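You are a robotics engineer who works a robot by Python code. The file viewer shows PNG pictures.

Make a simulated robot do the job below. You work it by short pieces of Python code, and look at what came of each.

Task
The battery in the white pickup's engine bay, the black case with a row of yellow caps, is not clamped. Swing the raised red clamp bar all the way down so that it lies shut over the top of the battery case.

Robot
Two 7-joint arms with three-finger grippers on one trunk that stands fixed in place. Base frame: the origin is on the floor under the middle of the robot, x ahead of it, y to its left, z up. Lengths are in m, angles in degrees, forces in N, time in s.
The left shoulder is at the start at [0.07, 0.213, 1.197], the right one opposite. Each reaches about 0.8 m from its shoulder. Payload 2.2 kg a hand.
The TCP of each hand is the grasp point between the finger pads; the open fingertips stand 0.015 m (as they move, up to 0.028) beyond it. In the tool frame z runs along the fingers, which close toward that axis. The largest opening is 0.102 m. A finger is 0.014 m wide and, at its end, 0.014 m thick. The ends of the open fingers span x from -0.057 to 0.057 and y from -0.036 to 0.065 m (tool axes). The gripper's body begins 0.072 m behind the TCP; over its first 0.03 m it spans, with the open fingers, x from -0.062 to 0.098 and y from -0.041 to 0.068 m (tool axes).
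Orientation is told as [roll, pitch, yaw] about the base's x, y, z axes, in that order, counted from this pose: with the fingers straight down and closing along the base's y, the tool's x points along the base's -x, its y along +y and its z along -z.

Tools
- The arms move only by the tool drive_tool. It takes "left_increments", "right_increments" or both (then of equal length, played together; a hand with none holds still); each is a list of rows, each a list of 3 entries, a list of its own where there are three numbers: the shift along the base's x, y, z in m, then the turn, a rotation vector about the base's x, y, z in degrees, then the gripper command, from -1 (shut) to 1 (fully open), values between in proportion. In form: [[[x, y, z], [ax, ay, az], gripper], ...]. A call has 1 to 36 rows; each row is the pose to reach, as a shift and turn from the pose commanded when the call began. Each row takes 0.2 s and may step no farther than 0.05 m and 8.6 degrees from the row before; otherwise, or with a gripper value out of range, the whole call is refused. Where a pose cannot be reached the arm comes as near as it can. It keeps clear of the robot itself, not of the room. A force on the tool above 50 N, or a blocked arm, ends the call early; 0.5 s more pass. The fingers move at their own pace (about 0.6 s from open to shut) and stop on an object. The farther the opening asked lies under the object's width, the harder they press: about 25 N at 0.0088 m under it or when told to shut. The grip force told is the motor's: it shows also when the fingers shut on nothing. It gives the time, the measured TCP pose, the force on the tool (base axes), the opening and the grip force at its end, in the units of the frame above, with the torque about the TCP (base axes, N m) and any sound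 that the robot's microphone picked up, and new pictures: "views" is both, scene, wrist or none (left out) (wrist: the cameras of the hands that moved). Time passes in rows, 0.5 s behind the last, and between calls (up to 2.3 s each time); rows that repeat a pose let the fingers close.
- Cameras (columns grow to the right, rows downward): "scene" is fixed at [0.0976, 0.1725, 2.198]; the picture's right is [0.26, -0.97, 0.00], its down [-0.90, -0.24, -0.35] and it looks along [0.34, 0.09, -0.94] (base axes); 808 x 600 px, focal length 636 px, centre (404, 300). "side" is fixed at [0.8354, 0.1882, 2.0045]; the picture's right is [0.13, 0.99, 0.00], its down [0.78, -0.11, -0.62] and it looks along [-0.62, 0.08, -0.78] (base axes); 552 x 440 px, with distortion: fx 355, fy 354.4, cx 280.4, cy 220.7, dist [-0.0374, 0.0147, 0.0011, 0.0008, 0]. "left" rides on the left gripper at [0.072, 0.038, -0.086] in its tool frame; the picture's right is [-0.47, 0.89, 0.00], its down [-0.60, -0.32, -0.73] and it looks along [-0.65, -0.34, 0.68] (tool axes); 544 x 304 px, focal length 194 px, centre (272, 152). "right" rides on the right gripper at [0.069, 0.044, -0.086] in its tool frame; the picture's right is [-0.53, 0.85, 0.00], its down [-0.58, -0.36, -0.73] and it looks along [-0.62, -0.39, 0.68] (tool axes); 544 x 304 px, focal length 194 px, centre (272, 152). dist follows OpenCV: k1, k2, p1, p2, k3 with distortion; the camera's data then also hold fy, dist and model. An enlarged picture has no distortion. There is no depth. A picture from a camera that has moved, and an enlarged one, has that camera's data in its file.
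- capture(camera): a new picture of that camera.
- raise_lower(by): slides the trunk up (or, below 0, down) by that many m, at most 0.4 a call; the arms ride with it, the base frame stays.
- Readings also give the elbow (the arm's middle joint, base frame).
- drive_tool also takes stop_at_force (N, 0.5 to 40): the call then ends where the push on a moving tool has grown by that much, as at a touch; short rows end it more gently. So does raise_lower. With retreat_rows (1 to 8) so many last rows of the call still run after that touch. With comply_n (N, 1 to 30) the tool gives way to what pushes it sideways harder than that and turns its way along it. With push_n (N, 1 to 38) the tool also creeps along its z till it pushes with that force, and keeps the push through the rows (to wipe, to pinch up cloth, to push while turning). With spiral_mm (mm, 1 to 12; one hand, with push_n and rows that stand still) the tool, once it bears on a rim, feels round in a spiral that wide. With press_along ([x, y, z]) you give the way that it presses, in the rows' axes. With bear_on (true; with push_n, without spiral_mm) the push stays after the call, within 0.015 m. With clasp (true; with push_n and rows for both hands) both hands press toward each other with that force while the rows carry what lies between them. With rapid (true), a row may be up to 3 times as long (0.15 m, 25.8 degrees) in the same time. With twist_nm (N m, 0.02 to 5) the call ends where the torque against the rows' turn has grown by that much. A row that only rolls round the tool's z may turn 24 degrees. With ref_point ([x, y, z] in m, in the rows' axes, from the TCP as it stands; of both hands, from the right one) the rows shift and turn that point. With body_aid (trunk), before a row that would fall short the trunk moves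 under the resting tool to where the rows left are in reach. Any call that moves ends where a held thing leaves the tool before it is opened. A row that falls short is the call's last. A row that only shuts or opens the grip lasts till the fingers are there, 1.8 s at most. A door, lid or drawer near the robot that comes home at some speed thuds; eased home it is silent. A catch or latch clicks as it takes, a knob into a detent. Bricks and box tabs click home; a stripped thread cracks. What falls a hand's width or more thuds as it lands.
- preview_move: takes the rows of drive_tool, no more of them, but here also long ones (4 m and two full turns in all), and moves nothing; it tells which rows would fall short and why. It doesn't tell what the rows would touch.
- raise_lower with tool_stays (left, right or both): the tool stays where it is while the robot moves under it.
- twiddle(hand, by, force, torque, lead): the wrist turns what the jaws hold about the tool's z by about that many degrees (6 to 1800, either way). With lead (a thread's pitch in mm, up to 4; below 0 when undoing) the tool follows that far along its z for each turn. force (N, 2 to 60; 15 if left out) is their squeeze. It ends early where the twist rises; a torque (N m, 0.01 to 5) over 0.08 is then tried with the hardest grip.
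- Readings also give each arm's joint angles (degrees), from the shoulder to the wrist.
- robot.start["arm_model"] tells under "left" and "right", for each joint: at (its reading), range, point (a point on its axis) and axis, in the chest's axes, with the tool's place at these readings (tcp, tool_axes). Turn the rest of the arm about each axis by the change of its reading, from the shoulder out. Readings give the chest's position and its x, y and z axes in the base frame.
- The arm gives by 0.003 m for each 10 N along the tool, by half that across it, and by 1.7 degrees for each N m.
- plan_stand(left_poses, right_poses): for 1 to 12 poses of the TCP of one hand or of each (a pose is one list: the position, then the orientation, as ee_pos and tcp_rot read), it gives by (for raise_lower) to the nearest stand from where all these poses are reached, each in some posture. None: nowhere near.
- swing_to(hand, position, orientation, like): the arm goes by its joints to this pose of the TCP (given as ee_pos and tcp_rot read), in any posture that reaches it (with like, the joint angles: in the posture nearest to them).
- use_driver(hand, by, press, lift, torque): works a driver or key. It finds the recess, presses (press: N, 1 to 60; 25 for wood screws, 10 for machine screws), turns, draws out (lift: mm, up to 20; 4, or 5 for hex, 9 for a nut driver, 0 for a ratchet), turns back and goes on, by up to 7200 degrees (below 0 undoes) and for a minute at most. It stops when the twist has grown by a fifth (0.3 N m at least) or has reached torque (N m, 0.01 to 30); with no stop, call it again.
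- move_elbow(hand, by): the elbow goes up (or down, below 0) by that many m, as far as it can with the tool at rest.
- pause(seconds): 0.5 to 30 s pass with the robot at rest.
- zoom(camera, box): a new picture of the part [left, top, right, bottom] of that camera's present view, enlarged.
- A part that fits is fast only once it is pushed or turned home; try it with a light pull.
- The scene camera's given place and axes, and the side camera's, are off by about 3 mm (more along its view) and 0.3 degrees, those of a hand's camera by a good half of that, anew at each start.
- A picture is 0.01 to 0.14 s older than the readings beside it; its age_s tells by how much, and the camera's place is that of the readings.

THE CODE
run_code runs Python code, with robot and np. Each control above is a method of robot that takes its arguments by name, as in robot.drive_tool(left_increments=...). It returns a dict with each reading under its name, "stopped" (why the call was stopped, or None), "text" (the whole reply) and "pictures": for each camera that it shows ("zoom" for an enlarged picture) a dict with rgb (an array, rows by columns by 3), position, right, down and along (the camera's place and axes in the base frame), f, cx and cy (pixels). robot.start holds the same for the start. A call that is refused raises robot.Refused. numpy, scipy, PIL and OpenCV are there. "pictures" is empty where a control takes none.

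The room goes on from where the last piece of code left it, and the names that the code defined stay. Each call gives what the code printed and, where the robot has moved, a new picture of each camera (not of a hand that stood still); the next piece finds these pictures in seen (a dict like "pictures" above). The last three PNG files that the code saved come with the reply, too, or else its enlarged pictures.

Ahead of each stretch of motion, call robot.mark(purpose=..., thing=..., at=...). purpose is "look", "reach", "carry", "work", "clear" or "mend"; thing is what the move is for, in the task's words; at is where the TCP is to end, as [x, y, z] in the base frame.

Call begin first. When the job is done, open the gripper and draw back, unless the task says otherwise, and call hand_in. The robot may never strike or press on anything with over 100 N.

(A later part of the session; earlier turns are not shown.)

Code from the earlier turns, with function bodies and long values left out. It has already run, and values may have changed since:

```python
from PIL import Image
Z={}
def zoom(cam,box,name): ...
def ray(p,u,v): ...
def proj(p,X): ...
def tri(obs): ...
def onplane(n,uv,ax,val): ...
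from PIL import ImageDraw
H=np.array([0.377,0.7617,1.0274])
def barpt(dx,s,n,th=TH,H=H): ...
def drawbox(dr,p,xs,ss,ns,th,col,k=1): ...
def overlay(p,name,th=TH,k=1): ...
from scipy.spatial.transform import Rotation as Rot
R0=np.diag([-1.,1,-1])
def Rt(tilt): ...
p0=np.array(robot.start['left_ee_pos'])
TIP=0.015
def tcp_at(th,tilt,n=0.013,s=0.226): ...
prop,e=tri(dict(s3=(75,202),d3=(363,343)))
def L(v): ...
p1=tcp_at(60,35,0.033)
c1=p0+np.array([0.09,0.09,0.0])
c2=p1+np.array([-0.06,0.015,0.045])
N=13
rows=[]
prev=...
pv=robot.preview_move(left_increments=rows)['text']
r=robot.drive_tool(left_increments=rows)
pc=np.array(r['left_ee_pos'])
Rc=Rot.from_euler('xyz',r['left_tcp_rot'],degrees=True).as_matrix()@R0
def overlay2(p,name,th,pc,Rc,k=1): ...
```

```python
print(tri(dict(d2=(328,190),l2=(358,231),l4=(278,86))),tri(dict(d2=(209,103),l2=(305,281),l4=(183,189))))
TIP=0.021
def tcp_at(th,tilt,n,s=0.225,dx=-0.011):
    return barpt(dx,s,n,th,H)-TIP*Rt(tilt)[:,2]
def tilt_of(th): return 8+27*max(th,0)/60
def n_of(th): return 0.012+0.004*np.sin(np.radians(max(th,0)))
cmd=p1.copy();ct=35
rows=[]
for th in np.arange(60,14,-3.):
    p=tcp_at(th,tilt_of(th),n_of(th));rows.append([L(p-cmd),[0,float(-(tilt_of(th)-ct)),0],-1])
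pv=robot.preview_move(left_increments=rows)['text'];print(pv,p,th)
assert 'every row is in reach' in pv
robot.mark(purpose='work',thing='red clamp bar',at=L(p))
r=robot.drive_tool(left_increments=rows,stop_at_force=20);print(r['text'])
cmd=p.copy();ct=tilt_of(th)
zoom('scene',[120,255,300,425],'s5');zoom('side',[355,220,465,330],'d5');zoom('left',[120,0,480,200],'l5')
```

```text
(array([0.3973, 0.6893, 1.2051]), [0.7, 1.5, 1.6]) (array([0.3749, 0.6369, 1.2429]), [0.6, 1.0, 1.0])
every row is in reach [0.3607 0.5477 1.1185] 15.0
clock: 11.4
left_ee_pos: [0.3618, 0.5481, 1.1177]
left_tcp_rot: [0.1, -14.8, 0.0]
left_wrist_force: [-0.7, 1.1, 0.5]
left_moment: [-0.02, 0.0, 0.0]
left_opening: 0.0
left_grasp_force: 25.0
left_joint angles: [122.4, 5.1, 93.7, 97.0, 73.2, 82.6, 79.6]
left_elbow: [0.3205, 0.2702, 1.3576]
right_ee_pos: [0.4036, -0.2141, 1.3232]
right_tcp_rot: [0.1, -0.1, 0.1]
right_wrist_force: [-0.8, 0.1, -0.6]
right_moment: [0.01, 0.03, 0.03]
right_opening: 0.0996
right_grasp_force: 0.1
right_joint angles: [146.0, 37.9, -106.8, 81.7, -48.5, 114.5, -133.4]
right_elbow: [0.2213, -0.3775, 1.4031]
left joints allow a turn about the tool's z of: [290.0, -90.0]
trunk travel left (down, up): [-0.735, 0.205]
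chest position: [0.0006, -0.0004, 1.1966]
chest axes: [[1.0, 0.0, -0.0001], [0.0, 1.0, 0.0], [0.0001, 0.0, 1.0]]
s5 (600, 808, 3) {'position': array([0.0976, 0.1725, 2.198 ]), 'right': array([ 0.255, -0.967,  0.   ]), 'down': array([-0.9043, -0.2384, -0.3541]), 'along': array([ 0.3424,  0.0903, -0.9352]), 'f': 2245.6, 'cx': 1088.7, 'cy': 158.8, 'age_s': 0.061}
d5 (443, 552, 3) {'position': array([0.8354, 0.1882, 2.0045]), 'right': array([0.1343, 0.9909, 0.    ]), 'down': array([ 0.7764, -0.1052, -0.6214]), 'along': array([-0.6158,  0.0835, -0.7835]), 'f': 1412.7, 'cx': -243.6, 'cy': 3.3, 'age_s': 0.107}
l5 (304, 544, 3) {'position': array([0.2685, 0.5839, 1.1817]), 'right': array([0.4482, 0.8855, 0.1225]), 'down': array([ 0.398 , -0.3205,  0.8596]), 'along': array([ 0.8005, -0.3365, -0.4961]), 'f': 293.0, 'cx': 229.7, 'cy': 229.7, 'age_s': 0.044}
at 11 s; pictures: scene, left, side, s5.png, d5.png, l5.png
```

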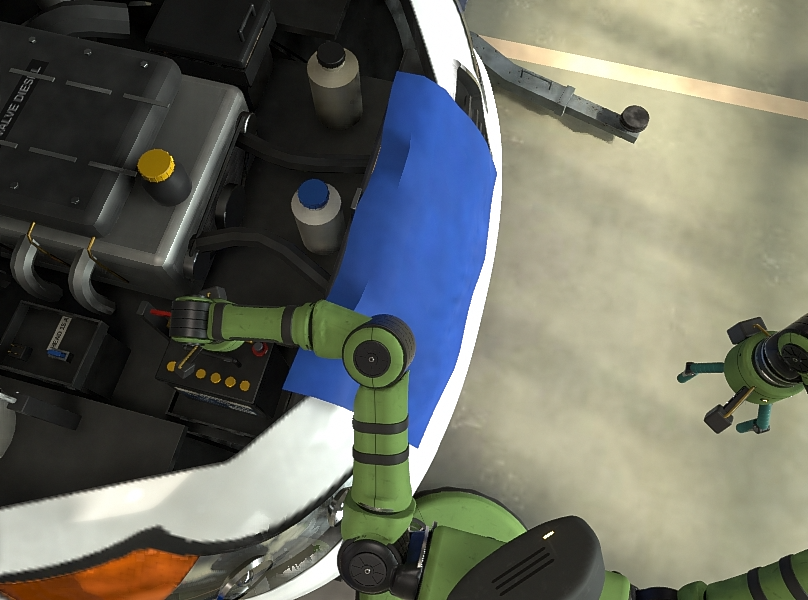

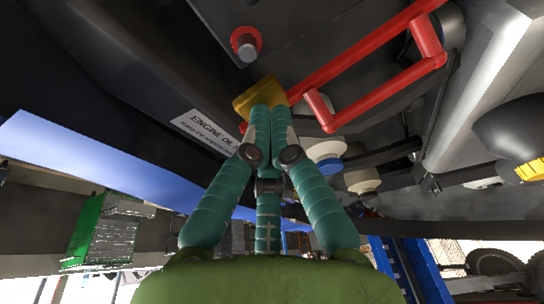

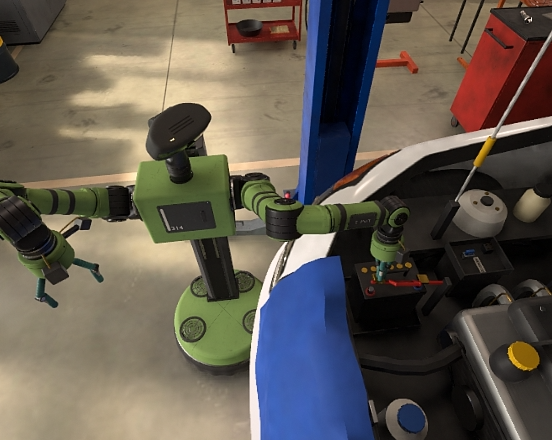

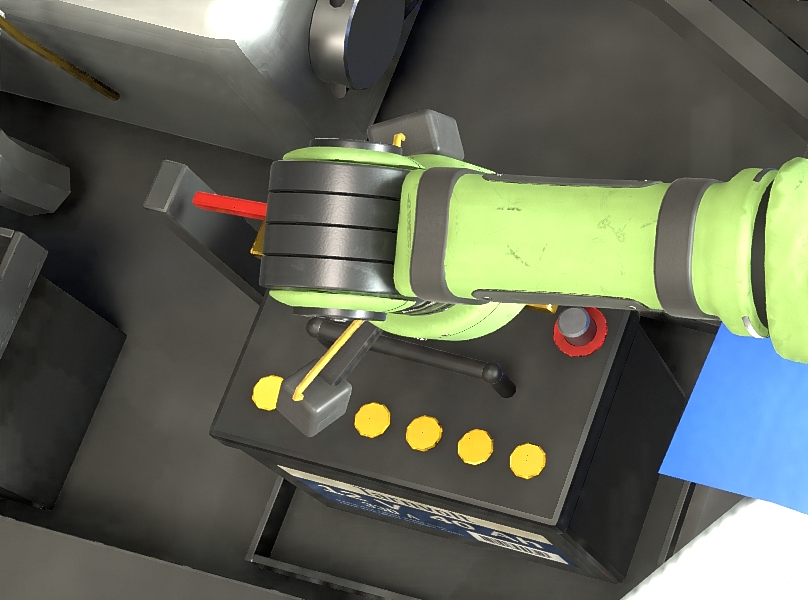

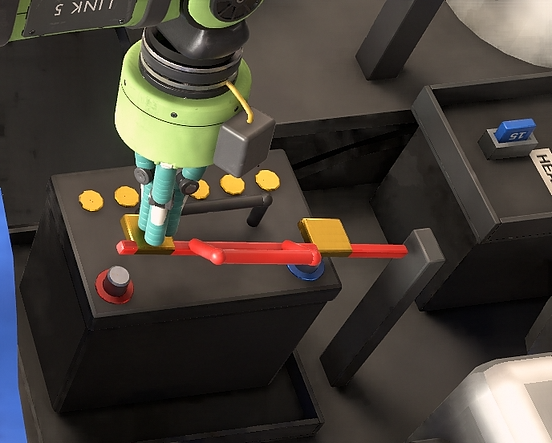

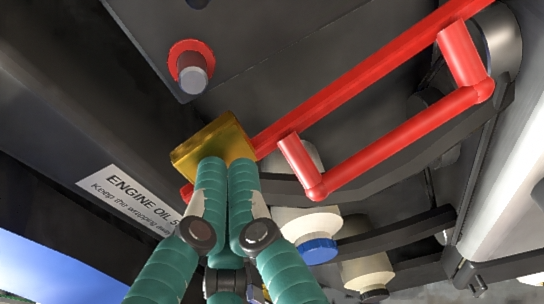

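```python
a,_=tri(dict(d5=(217,258),l5=(316,192)));b,_=tri(dict(d5=(315,258),l5=(484,89)))
print(a,b,np.degrees(np.arctan2((a-b)[2],-(a-b)[1])))
rows=[]
ths=[12,9,6.5,4.5,3.2]+list(np.arange(2.4,-4.1,-0.5))
for th in ths:
    p=tcp_at(th,tilt_of(th),n_of(th));rows.append([L(p-cmd),[0,float(-(tilt_of(th)-ct)),0],-1])
robot.mark(purpose='work',thing='red clamp bar',at=L(tcp_at(0,8,0.012)))
r=robot.drive_tool(left_increments=rows,stop_at_force=9);print(r['text'])
zoom('scene',[120,255,300,425],'s6');zoom('side',[355,235,455,325],'d6');zoom('left',[120,0,480,200],'l6')
```

```text
[0.3981 0.5796 1.0982] [0.398  0.6602 1.0777] 14.25314887177479
clock: 16.0
left_ee_pos: [0.3623, 0.5367, 1.0575]
left_tcp_rot: [0.0, -8.2, 0.1]
left_wrist_force: [0.1, -1.5, 1.8]
left_moment: [-0.02, -0.02, 0.03]
left_opening: 0.0
left_grasp_force: 24.4
left_joint angles: [115.0, 4.0, 98.9, 98.3, 74.5, 77.9, 80.8]
left_elbow: [0.3424, 0.2626, 1.3192]
right_ee_pos: [0.4034, -0.2139, 1.323]
right_tcp_rot: [0.1, -0.1, 0.1]
right_wrist_force: [-0.3, 0.7, -0.9]
right_moment: [0.0, 0.02, 0.0]
right_opening: 0.0996
right_grasp_force: 0.0
right_joint angles: [146.0, 38.0, -106.8, 82.0, -48.5, 114.4, -133.4]
right_elbow: [0.2213, -0.3775, 1.4031]
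left joints allow a turn about the tool's z of: [320.0, -90.0]
trunk travel left (down, up): [-0.736, 0.204]
chest position: [-0.0006, -0.0008, 1.1976]
chest axes: [[1.0, 0.0, 0.0001], [0.0, 1.0, 0.0005], [-0.0001, -0.0005, 1.0]]
stopped in row 16 (left hand): the force on the tool changed by as much as was asked; the commanded pose now lies on the row's line, as far along as the tool got
s6 (600, 808, 3) {'position': array([0.0976, 0.1725, 2.198 ]), 'right': array([ 0.255, -0.967,  0.   ]), 'down': array([-0.9043, -0.2384, -0.3541]), 'along': array([ 0.3424,  0.0903, -0.9352]), 'f': 2245.6, 'cx': 1088.7, 'cy': 158.8, 'age_s': 0.117}
d6 (443, 552, 3) {'position': array([0.8354, 0.1882, 2.0045]), 'right': array([0.1343, 0.9909, 0.    ]), 'down': array([ 0.7764, -0.1052, -0.6214]), 'along': array([-0.6158,  0.0835, -0.7835]), 'f': 1728.8, 'cx': -334.7, 'cy': -70.0, 'age_s': 0.096}
l6 (304, 544, 3) {'position': array([0.2788, 0.5757, 1.1317]), 'right': array([0.4574, 0.8868, 0.0672]), 'down': array([ 0.4967, -0.3175,  0.8078]), 'along': array([ 0.7376, -0.3361, -0.5857]), 'f': 293.0, 'cx': 229.7, 'cy': 229.7, 'age_s': 0.034}
at 16 s; pictures: scene, left, side, s6.png, d6.png, l6.png
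```

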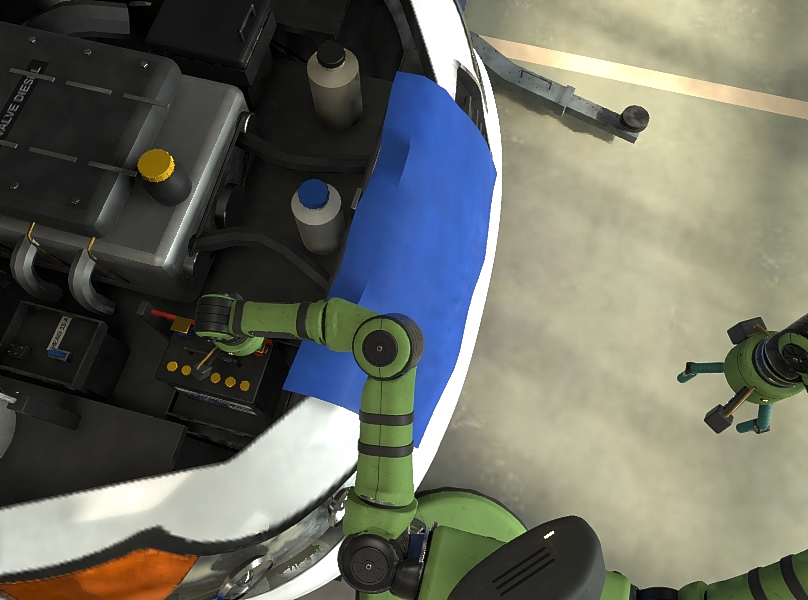

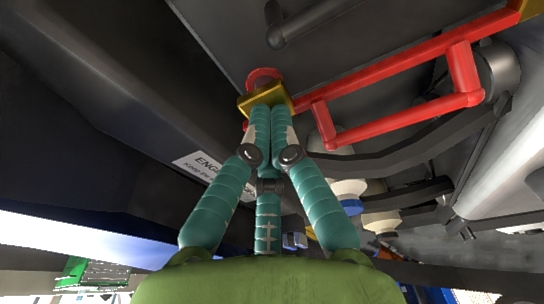

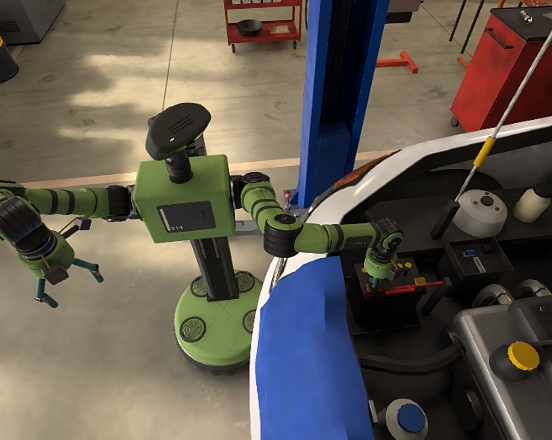

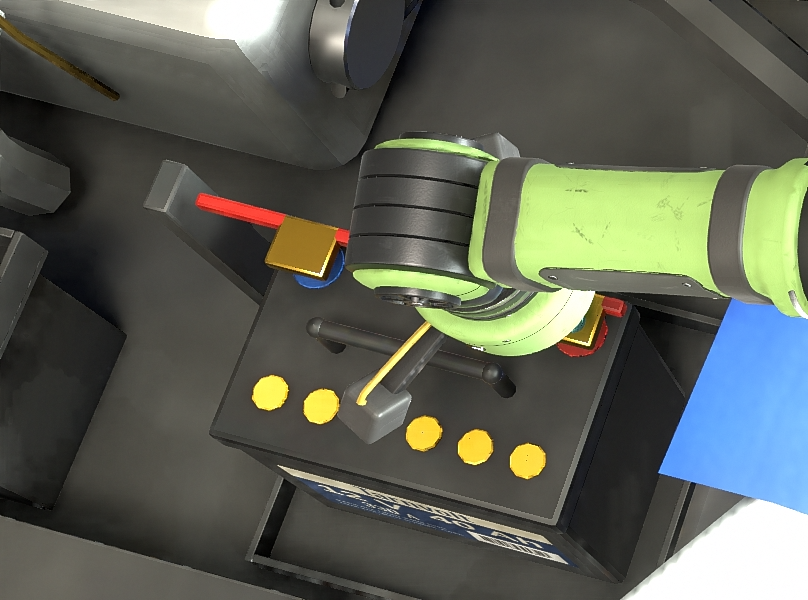

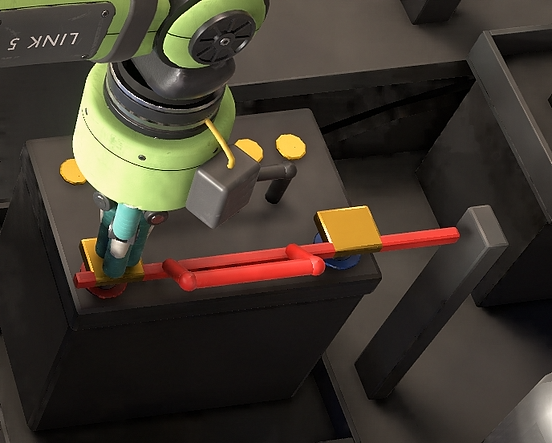

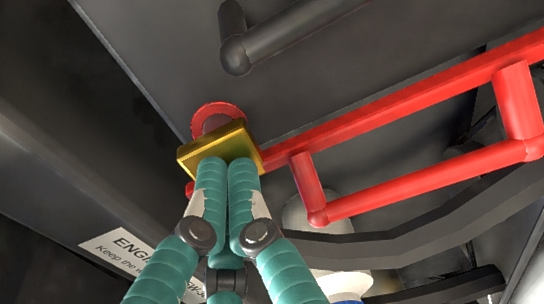

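```python
a,ea=tri(dict(d6=(188,282),l6=(318,217)));b,eb=tri(dict(d6=(316,266),l6=(533,146)))
print(a,ea,b,eb,np.degrees(np.arctan2((a-b)[2],-(a-b)[1])))
a,ea=tri(dict(d6=(78,280),s6=(625,309)));b,eb=tri(dict(d6=(457,235),s6=(198,201)))
print(a,ea,b,eb,np.degrees(np.arctan2((a-b)[2],-(a-b)[1])))
overlay2(Z['s6'],'o1.png',0,None,None);overlay2(Z['d6'],'o2.png',0,None,None,2)
zoom('left',[220,55,320,125],'l7')
```

```text
[0.3972 0.5681 1.0485] [0.1, 0.1] [0.3972 0.6496 1.0488] [0.6, 0.6] -0.20697623873589668
[0.3774 0.5079 1.0281] [1.0, 1.0] [0.3772 0.7577 1.0238] [0.1, 0.1] 0.9734088240070583
l7 (304, 544, 3) {'position': array([0.2788, 0.5757, 1.1317]), 'right': array([0.4574, 0.8868, 0.0672]), 'down': array([ 0.4967, -0.3175,  0.8078]), 'along': array([ 0.7376, -0.3361, -0.5857]), 'f': 842.2, 'cx': 280.7, 'cy': 421.3, 'age_s': 0.034}
at 16 s; pictures: o1.png, o2.png, l7.png
```

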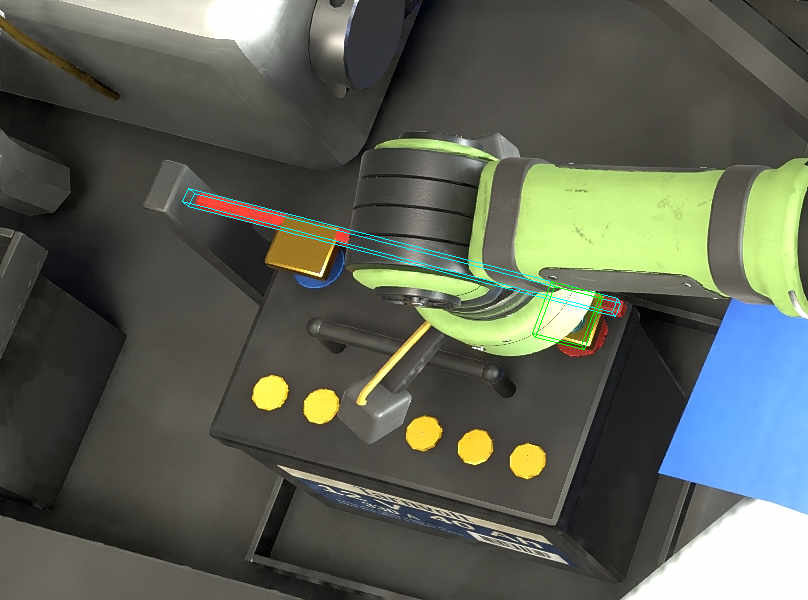

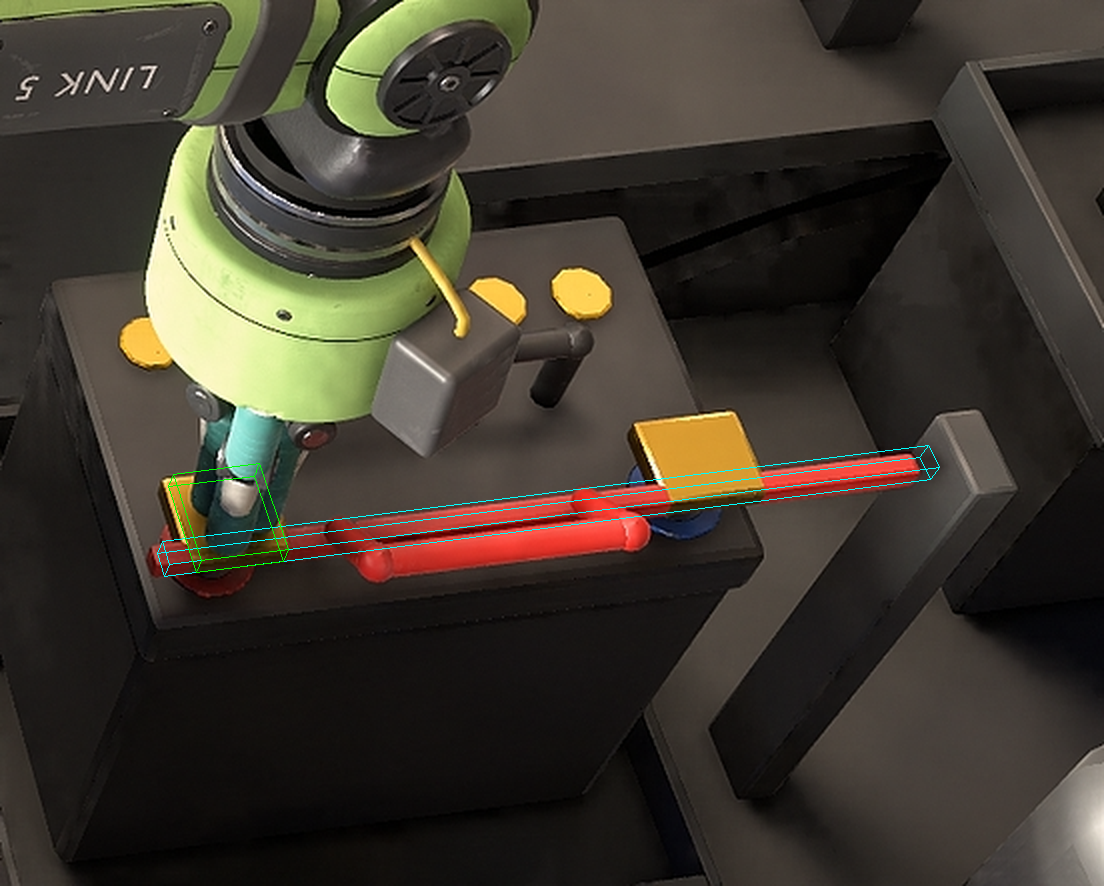

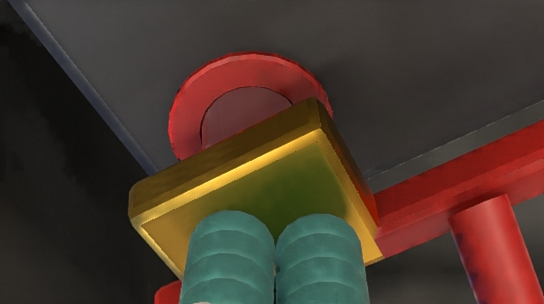

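```python
pc=np.array(r['left_ee_pos'])
rows=[[[0,0,0.012],[0,0,0],-1],[[-0.002,0,0.04],[0,0,0],-1],[[-0.01,0,0.08],[0,1,0],0],[[-0.024,0,0.12],[0,3,0],1],[[-0.044,0,0.158],[0,5,0],1],[[-0.066,0,0.188],[0,7,0],1],[[-0.08,0,0.203],[0,8,0],1]]
pv=robot.preview_move(left_increments=rows)['text'];print(pv)
assert 'every row is in reach' in pv
robot.mark(purpose='clear',thing='red clamp bar',at=L(pc+rows[-1][0]))
r=robot.drive_tool(left_increments=rows);print(r['text'])
zoom('scene',[120,255,300,425],'s8');zoom('side',[355,235,455,325],'d8');zoom('left',[200,0,544,190],'l8')
```

```text
every row is in reach
clock: 18.0
left_ee_pos: [0.2821, 0.5374, 1.2607]
left_tcp_rot: [0.1, -0.1, 0.0]
left_wrist_force: [0.0, 0.0, -0.3]
left_moment: [-0.01, -0.02, 0.02]
left_opening: 0.0997
left_grasp_force: 0.1
left_joint angles: [131.9, 4.9, 77.6, 82.1, 49.1, 101.2, 84.1]
left_elbow: [0.2859, 0.2672, 1.4019]
right_ee_pos: [0.4044, -0.2127, 1.3241]
right_tcp_rot: [0.1, -0.1, 0.1]
right_wrist_force: [0.2, -0.2, 0.2]
right_moment: [-0.02, 0.0, 0.01]
right_opening: 0.0996
right_grasp_force: 0.1
right_joint angles: [146.0, 38.0, -106.8, 82.0, -48.5, 114.4, -133.3]
right_elbow: [0.2181, -0.3763, 1.4053]
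left joints allow a turn about the tool's z of: [290.0, -90.0]
trunk travel left (down, up): [-0.736, 0.204]
chest position: [-0.0011, -0.0002, 1.1991]
chest axes: [[1.0, 0.0, -0.0002], [0.0, 1.0, 0.0], [0.0002, 0.0, 1.0]]
s8 (600, 808, 3) {'position': array([0.0976, 0.1725, 2.198 ]), 'right': array([ 0.255, -0.967,  0.   ]), 'down': array([-0.9043, -0.2384, -0.3541]), 'along': array([ 0.3424,  0.0903, -0.9352]), 'f': 2245.6, 'cx': 1088.7, 'cy': 158.8, 'age_s': 0.079}
d8 (443, 552, 3) {'position': array([0.8354, 0.1882, 2.0045]), 'right': array([0.1343, 0.9909, 0.    ]), 'down': array([ 0.7764, -0.1052, -0.6214]), 'along': array([-0.6158,  0.0835, -0.7835]), 'f': 1728.8, 'cx': -334.7, 'cy': -70.0, 'age_s': 0.125}
l8 (304, 544, 3) {'position': array([0.2086, 0.5746, 1.3458]), 'right': array([0.4657, 0.8849, 0.0033]), 'down': array([ 0.6024, -0.3198,  0.7314]), 'along': array([ 0.6483, -0.3387, -0.682 ]), 'f': 306.7, 'cx': 113.9, 'cy': 240.4, 'age_s': 0.028}
at 18 s; pictures: scene, left, side, s8.png, d8.png, l8.png
```

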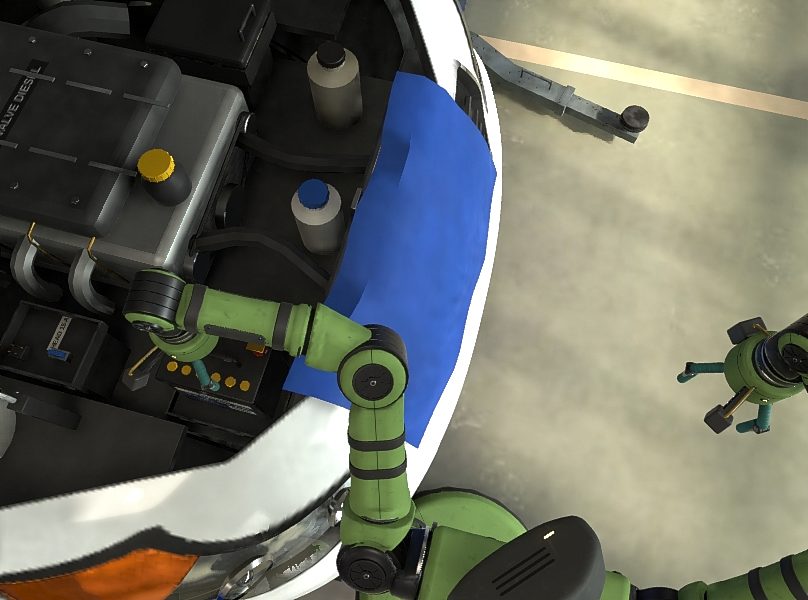

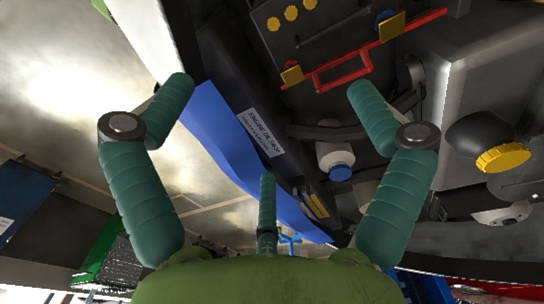

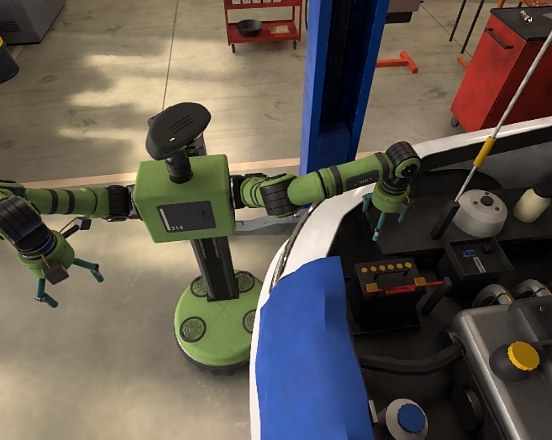

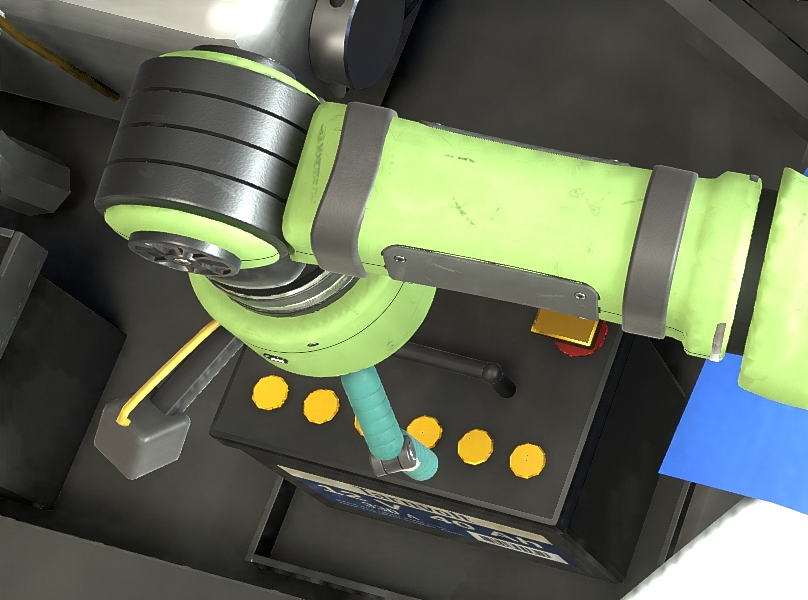

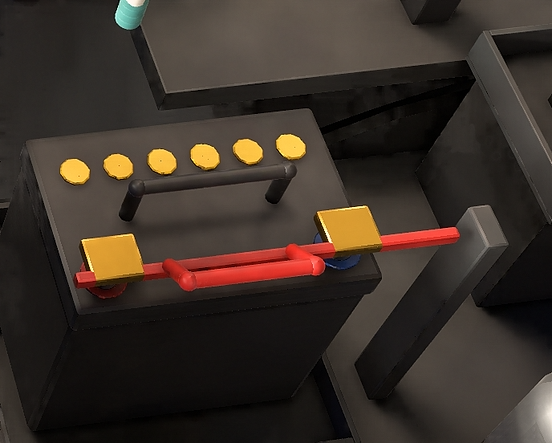

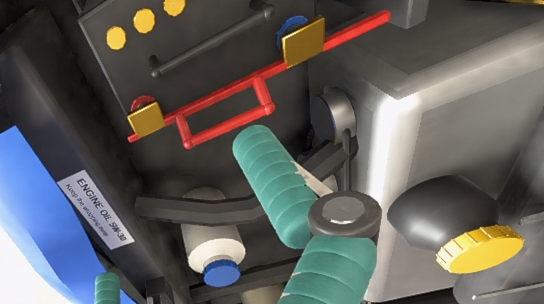

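```python
a,ea=tri(dict(d8=(78,280),l8=(129,139)));b,eb=tri(dict(d8=(457,235),l8=(389,16)))
print(a,ea,b,eb,np.degrees(np.arctan2((a-b)[2],-(a-b)[1])))
```

```text
[0.3743 0.5095 1.0229] [1.3, 1.3] [0.3759 0.7591 1.021 ] [0.2, 0.2] 0.4233505683640011
at 18 s; pictures: none, as the robot has not moved
```

Request:
hand_in()

```text
Handed in.
```

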